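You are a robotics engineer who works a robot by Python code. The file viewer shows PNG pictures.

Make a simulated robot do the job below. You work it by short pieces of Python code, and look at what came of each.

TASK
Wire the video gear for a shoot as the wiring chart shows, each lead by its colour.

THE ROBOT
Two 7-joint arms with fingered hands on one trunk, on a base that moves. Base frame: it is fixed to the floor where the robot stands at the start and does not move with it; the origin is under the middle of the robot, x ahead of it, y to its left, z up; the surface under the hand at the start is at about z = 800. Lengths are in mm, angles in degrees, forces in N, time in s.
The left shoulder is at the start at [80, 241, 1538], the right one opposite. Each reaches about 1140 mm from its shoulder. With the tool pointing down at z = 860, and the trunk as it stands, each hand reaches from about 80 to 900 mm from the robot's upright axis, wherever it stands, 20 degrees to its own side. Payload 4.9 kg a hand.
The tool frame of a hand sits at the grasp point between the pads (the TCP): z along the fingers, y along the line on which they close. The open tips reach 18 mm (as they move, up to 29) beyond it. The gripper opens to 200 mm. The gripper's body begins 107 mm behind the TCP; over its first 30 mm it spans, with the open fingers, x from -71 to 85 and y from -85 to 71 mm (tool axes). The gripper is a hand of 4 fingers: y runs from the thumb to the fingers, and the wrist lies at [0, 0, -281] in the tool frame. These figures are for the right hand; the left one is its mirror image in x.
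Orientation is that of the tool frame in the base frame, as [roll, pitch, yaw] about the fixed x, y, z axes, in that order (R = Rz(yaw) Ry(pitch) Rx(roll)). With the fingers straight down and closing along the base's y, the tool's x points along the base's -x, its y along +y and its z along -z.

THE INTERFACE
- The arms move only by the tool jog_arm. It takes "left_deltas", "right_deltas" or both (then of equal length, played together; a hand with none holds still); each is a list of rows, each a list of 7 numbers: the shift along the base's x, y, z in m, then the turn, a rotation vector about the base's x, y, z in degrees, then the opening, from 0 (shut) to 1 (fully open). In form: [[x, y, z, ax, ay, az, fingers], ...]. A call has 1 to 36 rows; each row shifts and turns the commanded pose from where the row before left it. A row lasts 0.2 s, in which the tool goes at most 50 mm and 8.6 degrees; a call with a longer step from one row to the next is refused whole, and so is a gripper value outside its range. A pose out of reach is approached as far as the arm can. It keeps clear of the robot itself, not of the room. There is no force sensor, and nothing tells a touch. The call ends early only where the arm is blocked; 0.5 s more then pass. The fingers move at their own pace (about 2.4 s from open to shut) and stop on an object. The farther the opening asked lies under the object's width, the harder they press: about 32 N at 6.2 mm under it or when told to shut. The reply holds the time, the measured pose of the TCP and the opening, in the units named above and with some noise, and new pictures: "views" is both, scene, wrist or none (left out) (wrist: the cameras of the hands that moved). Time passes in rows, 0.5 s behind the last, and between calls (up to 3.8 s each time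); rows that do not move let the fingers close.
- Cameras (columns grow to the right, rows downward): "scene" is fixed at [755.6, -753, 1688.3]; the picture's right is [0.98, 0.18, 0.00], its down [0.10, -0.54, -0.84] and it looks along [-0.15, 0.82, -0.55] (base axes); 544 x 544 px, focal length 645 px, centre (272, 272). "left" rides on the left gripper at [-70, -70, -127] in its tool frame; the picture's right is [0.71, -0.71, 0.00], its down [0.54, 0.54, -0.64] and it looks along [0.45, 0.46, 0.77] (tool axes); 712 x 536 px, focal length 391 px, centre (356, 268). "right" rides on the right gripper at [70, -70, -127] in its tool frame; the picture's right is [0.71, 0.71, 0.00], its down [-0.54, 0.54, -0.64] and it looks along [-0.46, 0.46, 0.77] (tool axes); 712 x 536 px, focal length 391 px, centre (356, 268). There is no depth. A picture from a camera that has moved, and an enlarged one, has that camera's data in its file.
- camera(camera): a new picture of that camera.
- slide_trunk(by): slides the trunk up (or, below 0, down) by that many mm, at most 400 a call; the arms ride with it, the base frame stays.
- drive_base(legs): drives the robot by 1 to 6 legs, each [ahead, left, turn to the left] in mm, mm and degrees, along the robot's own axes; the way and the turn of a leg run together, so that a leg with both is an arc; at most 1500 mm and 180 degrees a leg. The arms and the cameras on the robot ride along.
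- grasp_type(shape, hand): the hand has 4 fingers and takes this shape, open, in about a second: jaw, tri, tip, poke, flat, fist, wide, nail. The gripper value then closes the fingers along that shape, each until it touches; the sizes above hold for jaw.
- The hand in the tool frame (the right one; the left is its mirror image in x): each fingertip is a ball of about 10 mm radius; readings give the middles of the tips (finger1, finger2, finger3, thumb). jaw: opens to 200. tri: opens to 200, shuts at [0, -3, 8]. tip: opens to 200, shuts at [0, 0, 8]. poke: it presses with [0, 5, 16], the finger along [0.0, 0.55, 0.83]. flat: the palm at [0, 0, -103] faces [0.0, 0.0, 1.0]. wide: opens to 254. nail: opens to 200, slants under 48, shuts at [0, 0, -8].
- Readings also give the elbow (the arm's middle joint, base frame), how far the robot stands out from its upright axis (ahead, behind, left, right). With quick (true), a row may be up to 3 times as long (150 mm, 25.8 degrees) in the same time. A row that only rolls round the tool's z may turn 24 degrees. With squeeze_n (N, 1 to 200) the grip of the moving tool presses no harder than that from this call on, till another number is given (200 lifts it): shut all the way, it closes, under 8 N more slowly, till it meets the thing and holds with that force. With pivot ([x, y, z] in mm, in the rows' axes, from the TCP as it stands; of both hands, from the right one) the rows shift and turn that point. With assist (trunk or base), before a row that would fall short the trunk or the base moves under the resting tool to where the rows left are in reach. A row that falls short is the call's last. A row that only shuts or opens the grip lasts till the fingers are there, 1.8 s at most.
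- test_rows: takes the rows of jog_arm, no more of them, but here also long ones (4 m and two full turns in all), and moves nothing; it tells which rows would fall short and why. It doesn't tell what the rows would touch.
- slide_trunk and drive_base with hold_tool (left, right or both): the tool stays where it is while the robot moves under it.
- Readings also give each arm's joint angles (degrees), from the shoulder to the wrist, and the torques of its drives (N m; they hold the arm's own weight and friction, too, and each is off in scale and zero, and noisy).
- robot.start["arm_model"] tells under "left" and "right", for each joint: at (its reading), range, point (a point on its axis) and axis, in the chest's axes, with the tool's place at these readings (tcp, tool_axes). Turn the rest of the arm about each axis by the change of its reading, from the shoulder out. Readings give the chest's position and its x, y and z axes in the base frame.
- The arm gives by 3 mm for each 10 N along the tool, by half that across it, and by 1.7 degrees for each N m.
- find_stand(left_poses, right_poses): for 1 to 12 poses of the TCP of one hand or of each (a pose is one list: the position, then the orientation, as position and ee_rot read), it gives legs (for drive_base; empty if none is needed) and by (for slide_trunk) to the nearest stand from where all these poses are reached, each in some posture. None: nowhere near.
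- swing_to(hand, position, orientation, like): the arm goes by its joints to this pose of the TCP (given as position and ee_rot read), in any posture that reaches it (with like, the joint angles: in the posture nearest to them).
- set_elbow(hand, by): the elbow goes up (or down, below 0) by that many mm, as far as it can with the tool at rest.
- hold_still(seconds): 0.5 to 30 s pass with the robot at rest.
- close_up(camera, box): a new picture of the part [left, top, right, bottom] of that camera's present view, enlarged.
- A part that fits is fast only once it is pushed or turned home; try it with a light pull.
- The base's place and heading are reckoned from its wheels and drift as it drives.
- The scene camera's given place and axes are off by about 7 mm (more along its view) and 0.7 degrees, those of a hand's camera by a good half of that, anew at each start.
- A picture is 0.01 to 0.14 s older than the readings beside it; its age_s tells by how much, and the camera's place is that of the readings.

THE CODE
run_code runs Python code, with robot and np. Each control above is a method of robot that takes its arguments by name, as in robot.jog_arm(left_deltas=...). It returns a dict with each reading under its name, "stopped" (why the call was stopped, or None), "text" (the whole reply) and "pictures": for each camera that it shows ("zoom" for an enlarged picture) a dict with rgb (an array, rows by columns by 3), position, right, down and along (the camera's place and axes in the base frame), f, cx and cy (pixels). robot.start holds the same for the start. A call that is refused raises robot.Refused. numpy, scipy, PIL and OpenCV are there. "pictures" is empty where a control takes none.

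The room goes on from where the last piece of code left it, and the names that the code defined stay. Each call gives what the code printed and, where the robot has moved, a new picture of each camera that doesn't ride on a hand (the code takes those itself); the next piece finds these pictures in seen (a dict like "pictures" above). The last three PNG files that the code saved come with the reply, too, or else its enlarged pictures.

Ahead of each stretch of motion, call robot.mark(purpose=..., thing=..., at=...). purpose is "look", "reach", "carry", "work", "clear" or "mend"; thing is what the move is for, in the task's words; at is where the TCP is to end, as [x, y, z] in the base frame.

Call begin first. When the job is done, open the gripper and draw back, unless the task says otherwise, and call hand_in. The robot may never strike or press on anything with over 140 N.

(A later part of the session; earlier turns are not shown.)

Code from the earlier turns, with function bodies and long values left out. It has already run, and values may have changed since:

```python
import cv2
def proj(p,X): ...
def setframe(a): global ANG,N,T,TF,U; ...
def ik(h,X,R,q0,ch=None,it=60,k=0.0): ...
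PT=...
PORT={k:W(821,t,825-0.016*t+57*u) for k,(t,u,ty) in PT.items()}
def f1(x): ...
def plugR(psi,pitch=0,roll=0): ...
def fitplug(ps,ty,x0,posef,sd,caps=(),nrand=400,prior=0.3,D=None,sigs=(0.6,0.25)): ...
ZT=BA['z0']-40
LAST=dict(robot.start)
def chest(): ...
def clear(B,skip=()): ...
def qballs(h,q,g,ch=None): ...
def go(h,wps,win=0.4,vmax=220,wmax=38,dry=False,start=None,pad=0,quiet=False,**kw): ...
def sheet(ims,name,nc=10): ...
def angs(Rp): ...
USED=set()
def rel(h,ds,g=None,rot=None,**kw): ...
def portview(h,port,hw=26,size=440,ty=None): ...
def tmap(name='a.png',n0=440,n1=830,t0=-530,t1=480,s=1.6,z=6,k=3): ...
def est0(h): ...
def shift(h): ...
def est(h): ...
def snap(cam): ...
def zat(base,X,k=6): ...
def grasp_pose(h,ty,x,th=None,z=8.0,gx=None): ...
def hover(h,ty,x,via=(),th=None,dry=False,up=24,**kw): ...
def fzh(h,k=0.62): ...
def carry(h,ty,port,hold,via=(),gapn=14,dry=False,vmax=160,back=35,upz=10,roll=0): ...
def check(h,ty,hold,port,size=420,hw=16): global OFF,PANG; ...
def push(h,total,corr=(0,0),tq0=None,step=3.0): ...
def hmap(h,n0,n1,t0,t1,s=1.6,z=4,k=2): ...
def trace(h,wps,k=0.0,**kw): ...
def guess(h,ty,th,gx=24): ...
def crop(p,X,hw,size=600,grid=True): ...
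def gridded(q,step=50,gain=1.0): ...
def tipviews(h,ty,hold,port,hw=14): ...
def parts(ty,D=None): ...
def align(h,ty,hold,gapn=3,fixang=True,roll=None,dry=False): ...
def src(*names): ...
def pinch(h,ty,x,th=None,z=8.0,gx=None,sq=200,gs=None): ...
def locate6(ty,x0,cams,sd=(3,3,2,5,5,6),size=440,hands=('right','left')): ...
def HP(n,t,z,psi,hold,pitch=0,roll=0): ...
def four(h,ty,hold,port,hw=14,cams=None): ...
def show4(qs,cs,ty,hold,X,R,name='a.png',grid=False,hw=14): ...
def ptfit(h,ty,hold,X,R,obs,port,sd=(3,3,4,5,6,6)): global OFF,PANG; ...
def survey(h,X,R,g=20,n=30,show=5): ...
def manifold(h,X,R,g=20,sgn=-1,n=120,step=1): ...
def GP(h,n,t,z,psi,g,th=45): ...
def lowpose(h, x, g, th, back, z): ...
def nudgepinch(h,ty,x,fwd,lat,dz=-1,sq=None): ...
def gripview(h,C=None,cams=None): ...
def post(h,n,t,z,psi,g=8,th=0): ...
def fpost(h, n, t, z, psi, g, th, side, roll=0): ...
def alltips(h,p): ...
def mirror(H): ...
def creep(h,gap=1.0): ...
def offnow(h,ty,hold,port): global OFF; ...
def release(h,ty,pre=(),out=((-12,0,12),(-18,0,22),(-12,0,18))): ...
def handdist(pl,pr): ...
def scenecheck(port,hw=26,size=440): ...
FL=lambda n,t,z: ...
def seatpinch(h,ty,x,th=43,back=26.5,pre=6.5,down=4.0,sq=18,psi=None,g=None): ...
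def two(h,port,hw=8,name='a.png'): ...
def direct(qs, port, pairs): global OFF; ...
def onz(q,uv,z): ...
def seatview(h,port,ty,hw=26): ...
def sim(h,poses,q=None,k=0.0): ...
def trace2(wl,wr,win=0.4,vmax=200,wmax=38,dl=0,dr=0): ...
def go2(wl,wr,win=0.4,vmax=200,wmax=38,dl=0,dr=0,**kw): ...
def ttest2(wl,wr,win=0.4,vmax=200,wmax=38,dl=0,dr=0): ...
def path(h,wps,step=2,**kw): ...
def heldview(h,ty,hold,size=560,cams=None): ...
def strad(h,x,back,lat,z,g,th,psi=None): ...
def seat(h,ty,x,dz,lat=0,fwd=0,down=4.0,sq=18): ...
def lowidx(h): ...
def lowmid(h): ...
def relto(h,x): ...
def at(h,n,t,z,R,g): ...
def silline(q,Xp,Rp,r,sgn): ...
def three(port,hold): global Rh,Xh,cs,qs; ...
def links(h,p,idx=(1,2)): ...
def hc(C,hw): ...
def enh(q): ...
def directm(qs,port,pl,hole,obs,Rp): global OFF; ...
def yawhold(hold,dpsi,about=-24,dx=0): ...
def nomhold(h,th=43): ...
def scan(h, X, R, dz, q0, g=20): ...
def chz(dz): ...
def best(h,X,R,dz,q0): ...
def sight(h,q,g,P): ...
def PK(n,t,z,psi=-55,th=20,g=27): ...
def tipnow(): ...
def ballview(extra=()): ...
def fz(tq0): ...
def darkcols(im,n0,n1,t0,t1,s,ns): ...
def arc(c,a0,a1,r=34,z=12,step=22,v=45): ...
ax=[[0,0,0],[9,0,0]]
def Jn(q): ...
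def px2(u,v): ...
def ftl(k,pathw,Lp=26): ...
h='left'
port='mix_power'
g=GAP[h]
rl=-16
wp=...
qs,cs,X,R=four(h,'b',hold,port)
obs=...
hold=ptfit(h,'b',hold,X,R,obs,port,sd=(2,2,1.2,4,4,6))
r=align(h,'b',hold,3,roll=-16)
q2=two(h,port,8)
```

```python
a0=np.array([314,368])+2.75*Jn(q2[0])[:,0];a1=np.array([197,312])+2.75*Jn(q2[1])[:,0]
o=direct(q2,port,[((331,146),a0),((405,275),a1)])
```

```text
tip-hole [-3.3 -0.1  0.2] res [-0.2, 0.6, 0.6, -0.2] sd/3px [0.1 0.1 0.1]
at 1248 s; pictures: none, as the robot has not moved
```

```python
TQ0=list(LAST[h+'_joint torques'])
robot.mark(purpose='work',thing='push black lead plug into MIXER: POWER',at=[float(v) for v in est(h)[0]+N*19])
push(h,-o[0]+9+6.5)
seatview(h,port,'b',hw=20)
```

```text
left t 1249.5 stop None gap 11.3 tq [-3.52, -1.62, 3.1, 16.2, 1.41, 3.99, 0.25] 
  tips [[-8.6, -0.4, 5.5], [-2.9, 13.0, 6.4], [13.4, -3.2, 6.2], [0.3, -9.9, 6.0]]
  force [11.4, 1.1, -0.5]
at 1250 s; pictures: scene, a.png
```

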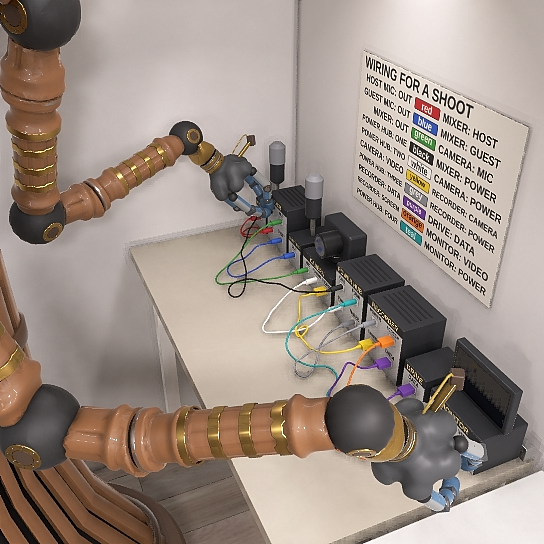

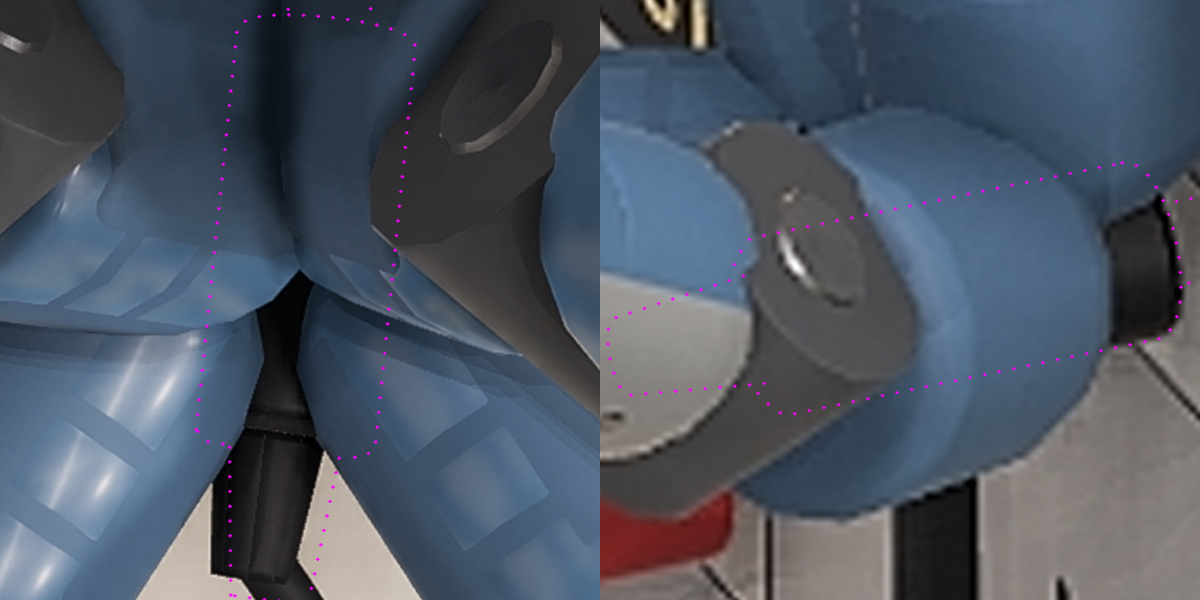

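```python
robot.mark(purpose='clear',thing='black lead plug in MIXER: POWER',at=[float(v) for v in est(h)[0]-N*44+np.array([0,0,55])])
r=rel(h,[[-3.5,0,0,0,0,0,6],[-3,0,.5,0,0,0,29],[-2,.3,1,0,0,0,29],[-2,.6,2,0,0,0,29],[-4,2,8,0,0,0,29],[-12,3,20,0,0,0,29],[-18,0,24,0,0,0,29]])
USED.add('mix_power')
sheet(portview('left','mix_power'),'a.png')
print(LAST['left_joint angles'],f1(est(h)[0]@TF-[0,0,ZT]))
```

```text
left t 1251.4 stop None gap 29.8 tq [-1.61, -6.21, 4.36, 13.95, 1.04, 1.36, 0.06] 
  tips [[-24.3, 0.1, 8.4], [0.4, 24.2, 7.4], [25.3, -0.1, 7.7], [-0.4, -23.8, 7.9]]
[-6.3, -24.5, 71.7, 117.8, 47.9, -71.5, 124.6] [752.0, 359.6, 162.3]
at 1251 s; pictures: scene, a.png
```

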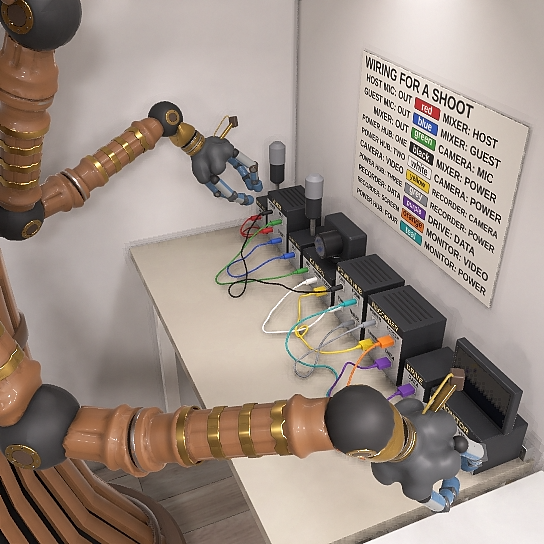

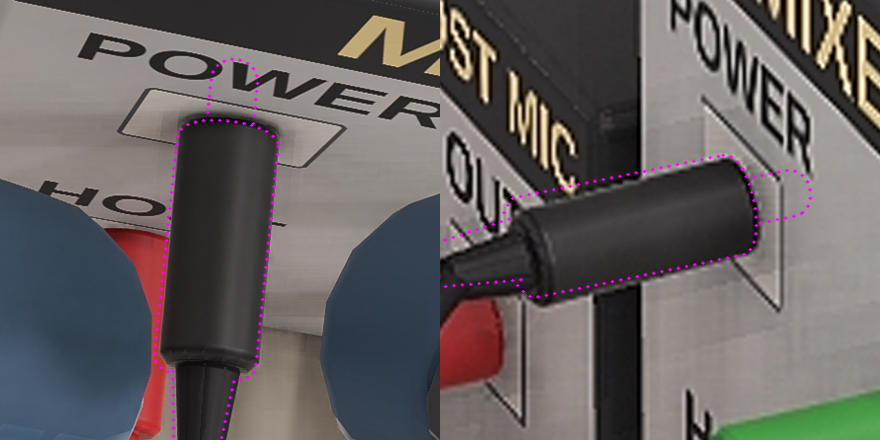

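```python
keys=sorted(PORT,key=lambda k:(-round(PORT[k]@T),-PORT[k][2]))
print(keys,len(USED))
def lab(im,s):
    im=np.ascontiguousarray(im);cv2.putText(im,s,(6,22),cv2.FONT_HERSHEY_SIMPLEX,0.7,(255,255,0),2,cv2.LINE_AA);return im
ims=[lab(scenecheck(k,size=400),k) for k in keys]
sheet(ims[:9],'a.png',nc=3);sheet(ims[9:18],'b.png',nc=3)
```

```text
['host', 'mix_power', 'mix_host', 'mix_out', 'mix_guest', 'guest', 'cam_mic', 'cam_power', 'cam_video', 'hub1', 'hub2', 'hub4', 'hub3', 'rec_power', 'rec_cam', 'rec_screen', 'rec_data', 'drive', 'mon_power', 'mon_video'] 20
at 1251 s; pictures: a.png, b.png
```

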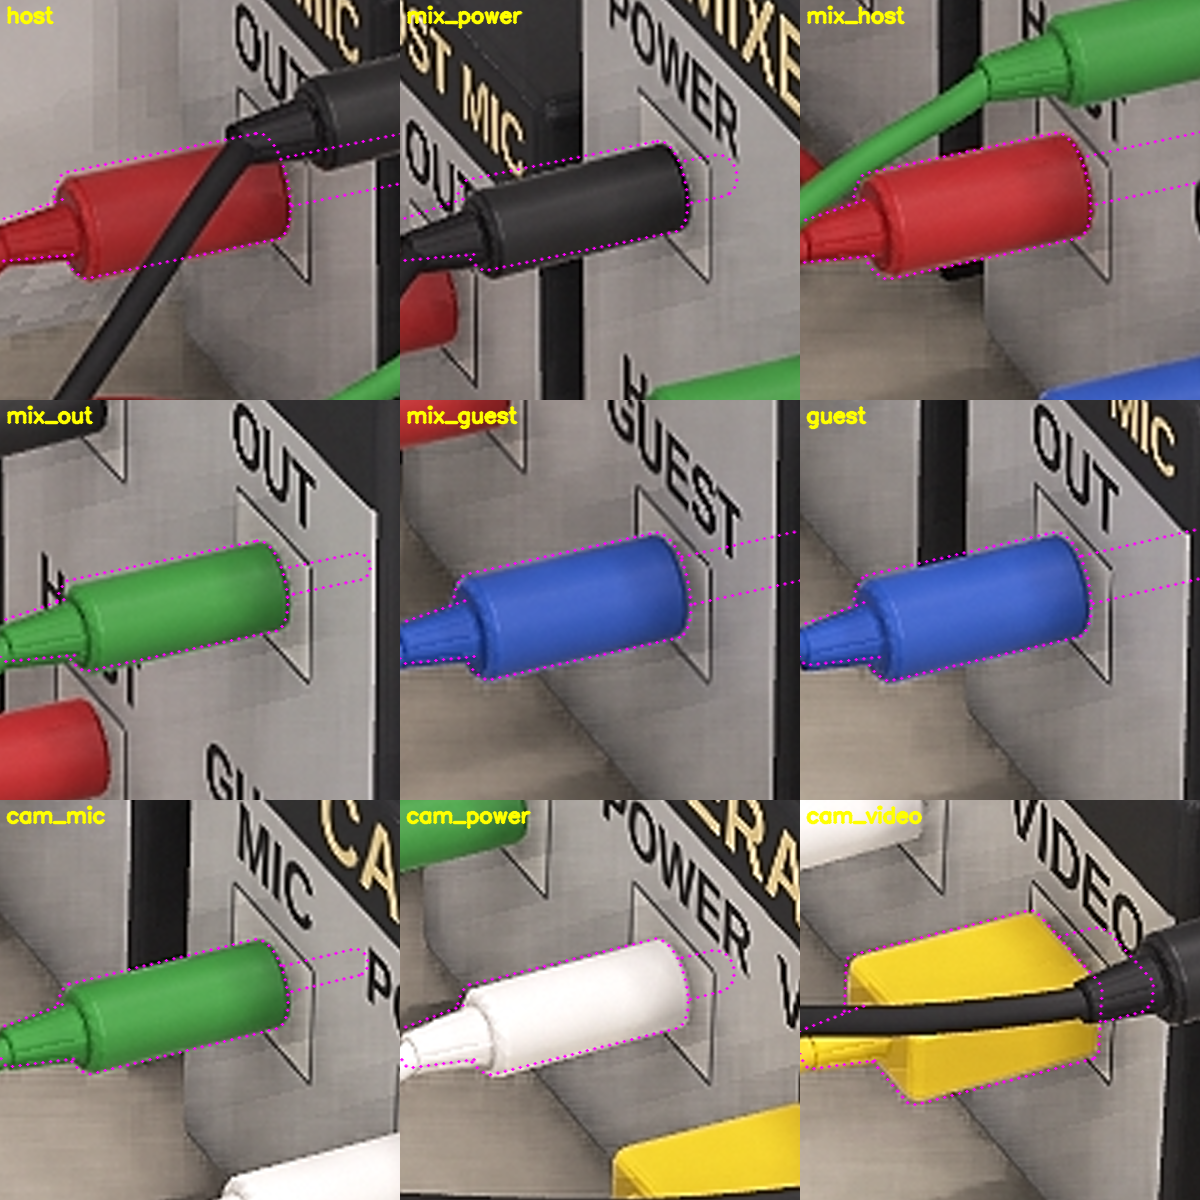

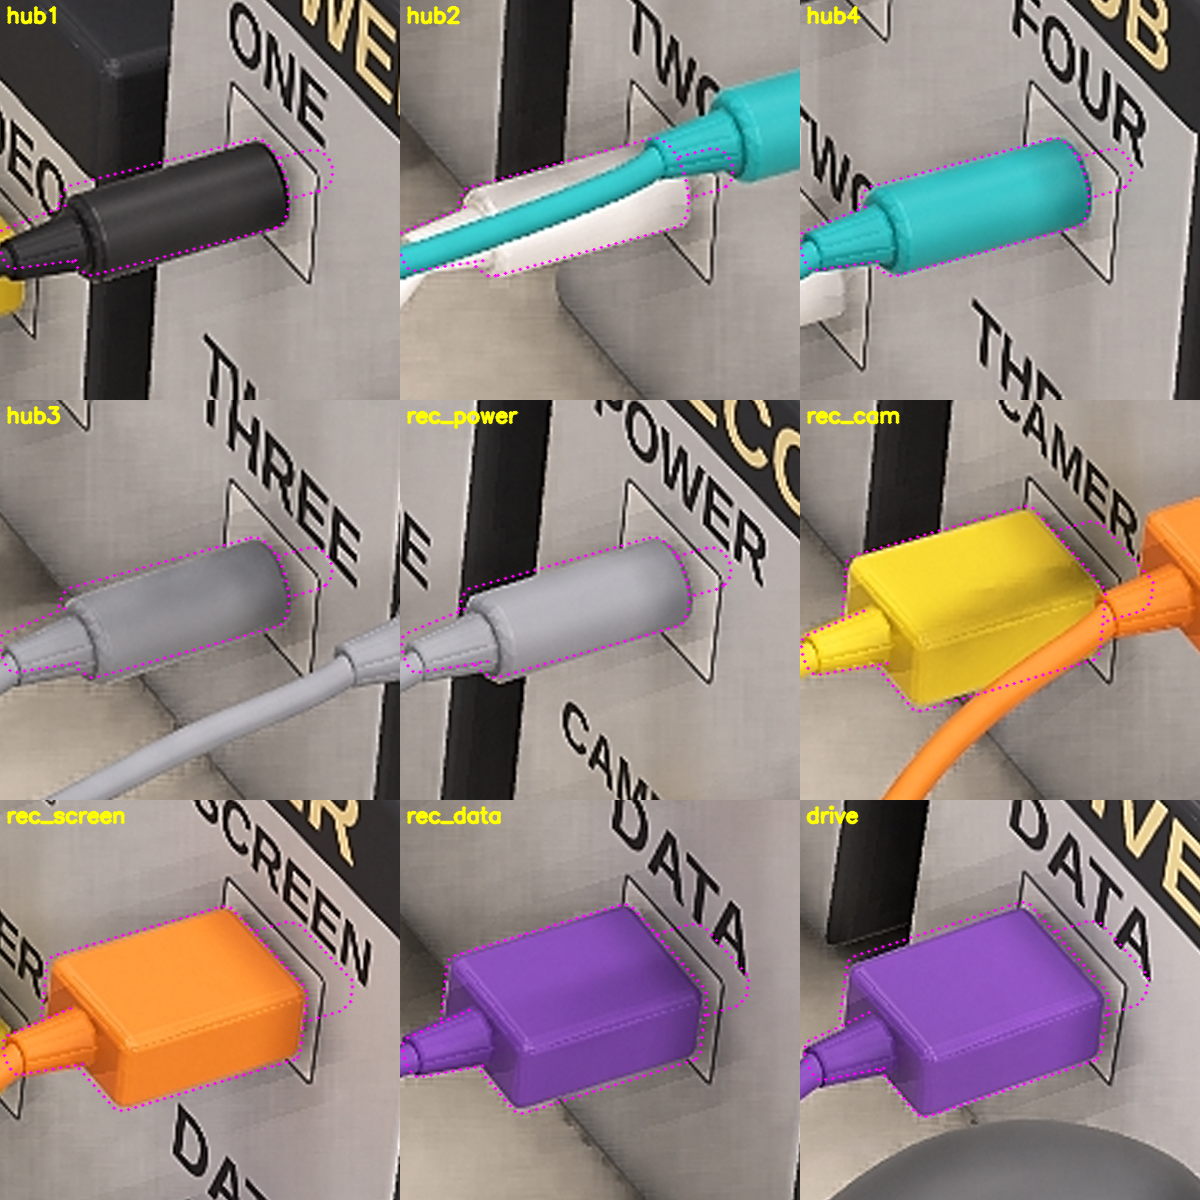

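```python
wl=[GP('left',680,320,185,-5,60,43),GP('left',620,260,220,-10,140,43)]
wr=[GP('right',660,-490,170,12,50,43),GP('right',620,-240,220,10,140,43)]
trace2(wl,wr)
```

```text
11 rows ( 7 11 ) dist [389, 386, 380, 376, 374, 348] (338, 'finger', 'finger') clear (43, 'finger', 'mixer') (86, 'finger', 'cabinet')
  left err 0 margin 2 q [  5. -40.  54. 145.  43. -72. 124.] elbow [  77.  250. 1131.] max elbow t 250
  right err 0 margin 25 q [-31.   6.  -9. 122.   3. -85. 132.] elbow [ 118. -308. 1048.] max elbow t -308
  ['every row is in reach'] ['every row is in reach']
at 1251 s; pictures: scene
```

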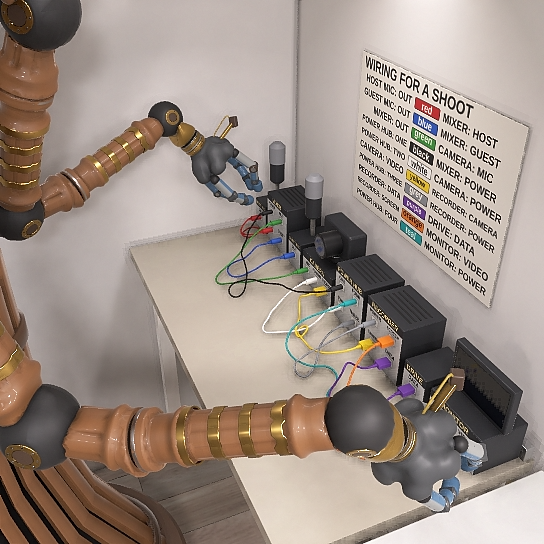

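```python
wl=[GP('left',690,325,182,-5,60,43),GP('left',645,265,200,-10,140,40)]
robot.mark(purpose='clear',thing='both hands away from the wired gear',at=[float(v) for v in wl[-1][0]])
r=go2(wl,wr)
ims=[lab(scenecheck(k,size=560),k) for k in keys[18:]]
sheet(ims,'a.png',nc=2)
p=robot.close_up(camera='scene',box=[355,40,535,310])['pictures']['zoom'];sheet([p['rgb']],'b.png')
p=robot.close_up(camera='scene',box=[200,130,544,500])['pictures']['zoom'];sheet([cv2.resize(p['rgb'],None,fx=1.8,fy=1.8,interpolation=cv2.INTER_CUBIC)],'c.png')
```

```text
left t 1254.6 stop None gap 138.7 q [ -1. -36.  57. 142.  41. -76. 125.] elb [ 118.  256. 1112.] tq [-0.78, -7.86, 4.44, 13.16, 0.5, 1.62, 0.14]
   err [0.8, -1.3, 2.2]
right t 1254.6 stop None gap 138.6 q [-30.   6.  -9. 122.   4. -85. 132.] elb [ 118. -309. 1049.] tq [0.8, 19.53, 0.12, 18.19, 0.35, 1.18, -0.03]
   err [3.0, -0.9, -2.1]
at 1255 s; pictures: scene, a.png, b.png, c.png
```

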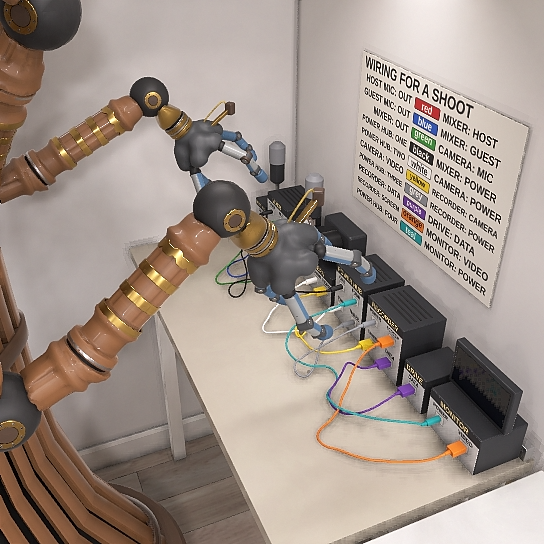

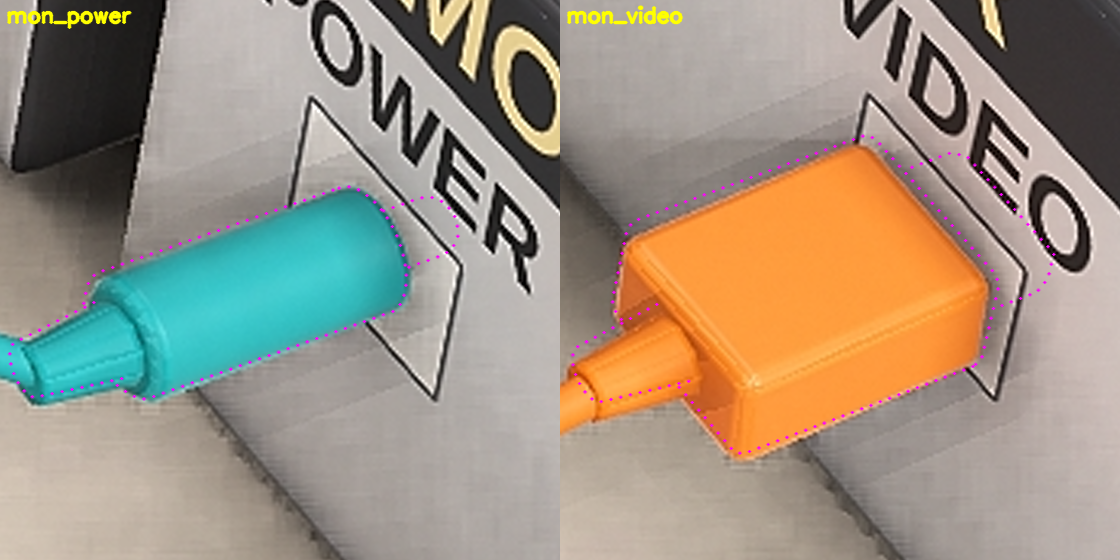

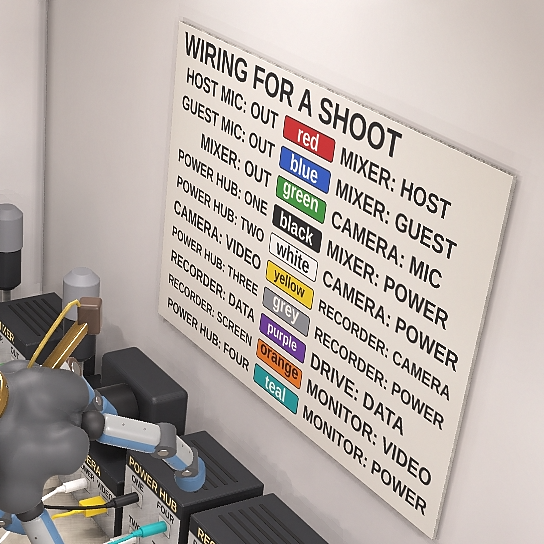

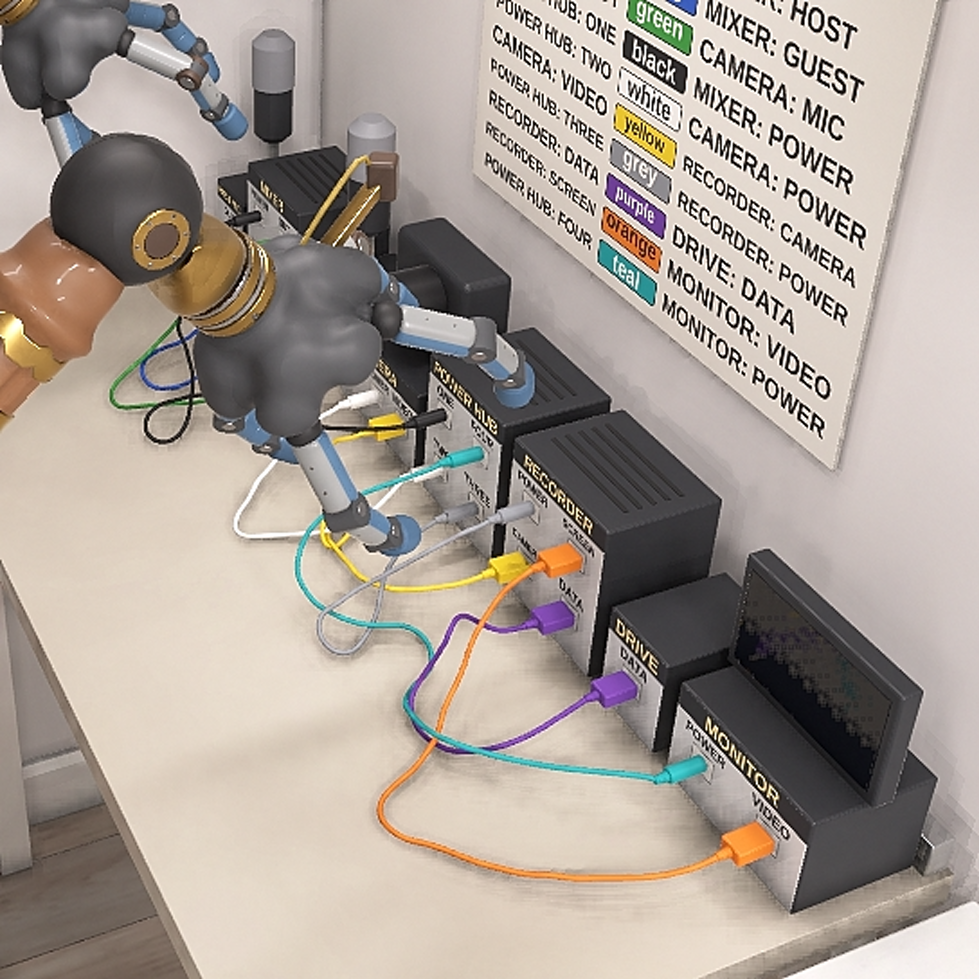

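```python
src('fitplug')
for k in ['mon_video','drive','rec_data','rec_screen','rec_cam']:
    ty=PT[k][2];ps=[]
    for c in ('scene','right'):
        b=snap(c);C=PORT[k]-N*12;uv=proj(b,C)
        if (C-b['position'])@b['along']>0 and 30<uv[0]<b['rgb'].shape[1]-30 and 30<uv[1]<b['rgb'].shape[0]-30:
            ps.append((c,zat(b,C,6)))
    print(k,[c for c,_ in ps])
    f=lambda x,k=k:(PORT[k]+N*x[0],plugR(x[1],x[2]))
    try:
        xx,s=fitplug([ps[0][1]],ty,[0,0,0],f,[1.5,1.5,1.5],[]);print('   depth,yaw,pitch',np.round(xx,2),round(s,2))
    except Exception as e: print(e)
b=snap('right');sheet([b['rgb']],'a.png')
```

```text
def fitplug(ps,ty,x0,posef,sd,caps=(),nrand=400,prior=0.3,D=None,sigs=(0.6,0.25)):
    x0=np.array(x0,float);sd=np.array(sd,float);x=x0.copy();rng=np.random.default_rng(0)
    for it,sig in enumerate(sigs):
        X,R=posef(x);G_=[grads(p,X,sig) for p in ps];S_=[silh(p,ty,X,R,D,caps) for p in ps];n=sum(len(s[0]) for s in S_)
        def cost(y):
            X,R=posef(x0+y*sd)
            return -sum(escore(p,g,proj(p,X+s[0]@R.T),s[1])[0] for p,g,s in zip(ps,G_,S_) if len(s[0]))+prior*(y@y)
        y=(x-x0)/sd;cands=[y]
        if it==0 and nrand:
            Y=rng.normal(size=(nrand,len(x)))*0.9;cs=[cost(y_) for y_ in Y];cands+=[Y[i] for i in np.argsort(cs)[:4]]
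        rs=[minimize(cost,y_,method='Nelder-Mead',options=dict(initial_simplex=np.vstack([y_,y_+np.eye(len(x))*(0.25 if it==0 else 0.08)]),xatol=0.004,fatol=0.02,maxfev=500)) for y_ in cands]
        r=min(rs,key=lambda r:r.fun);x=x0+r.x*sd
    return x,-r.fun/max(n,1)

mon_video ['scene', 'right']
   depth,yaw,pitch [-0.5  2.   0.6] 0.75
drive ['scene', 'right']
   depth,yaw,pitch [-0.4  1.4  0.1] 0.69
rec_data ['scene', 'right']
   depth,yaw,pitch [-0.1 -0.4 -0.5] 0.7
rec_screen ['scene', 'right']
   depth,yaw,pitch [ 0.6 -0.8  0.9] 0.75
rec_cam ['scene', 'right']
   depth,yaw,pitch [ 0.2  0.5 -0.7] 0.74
at 1255 s; pictures: a.png
```

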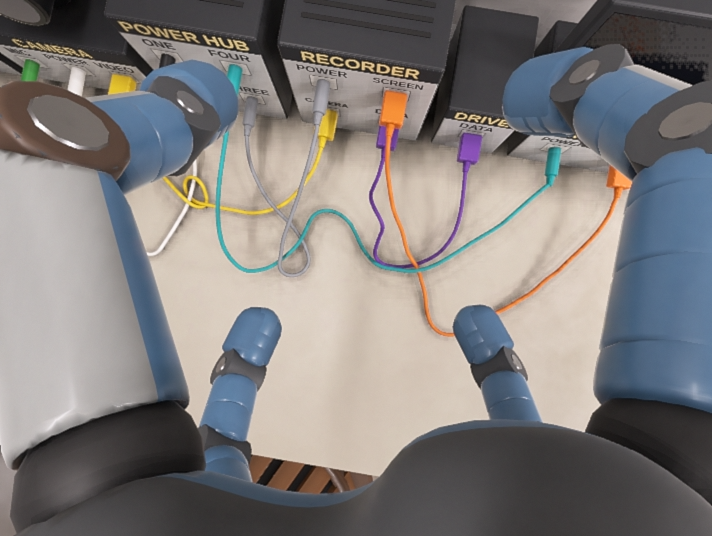

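Request:
hand_in()

```text
Handed in.
```

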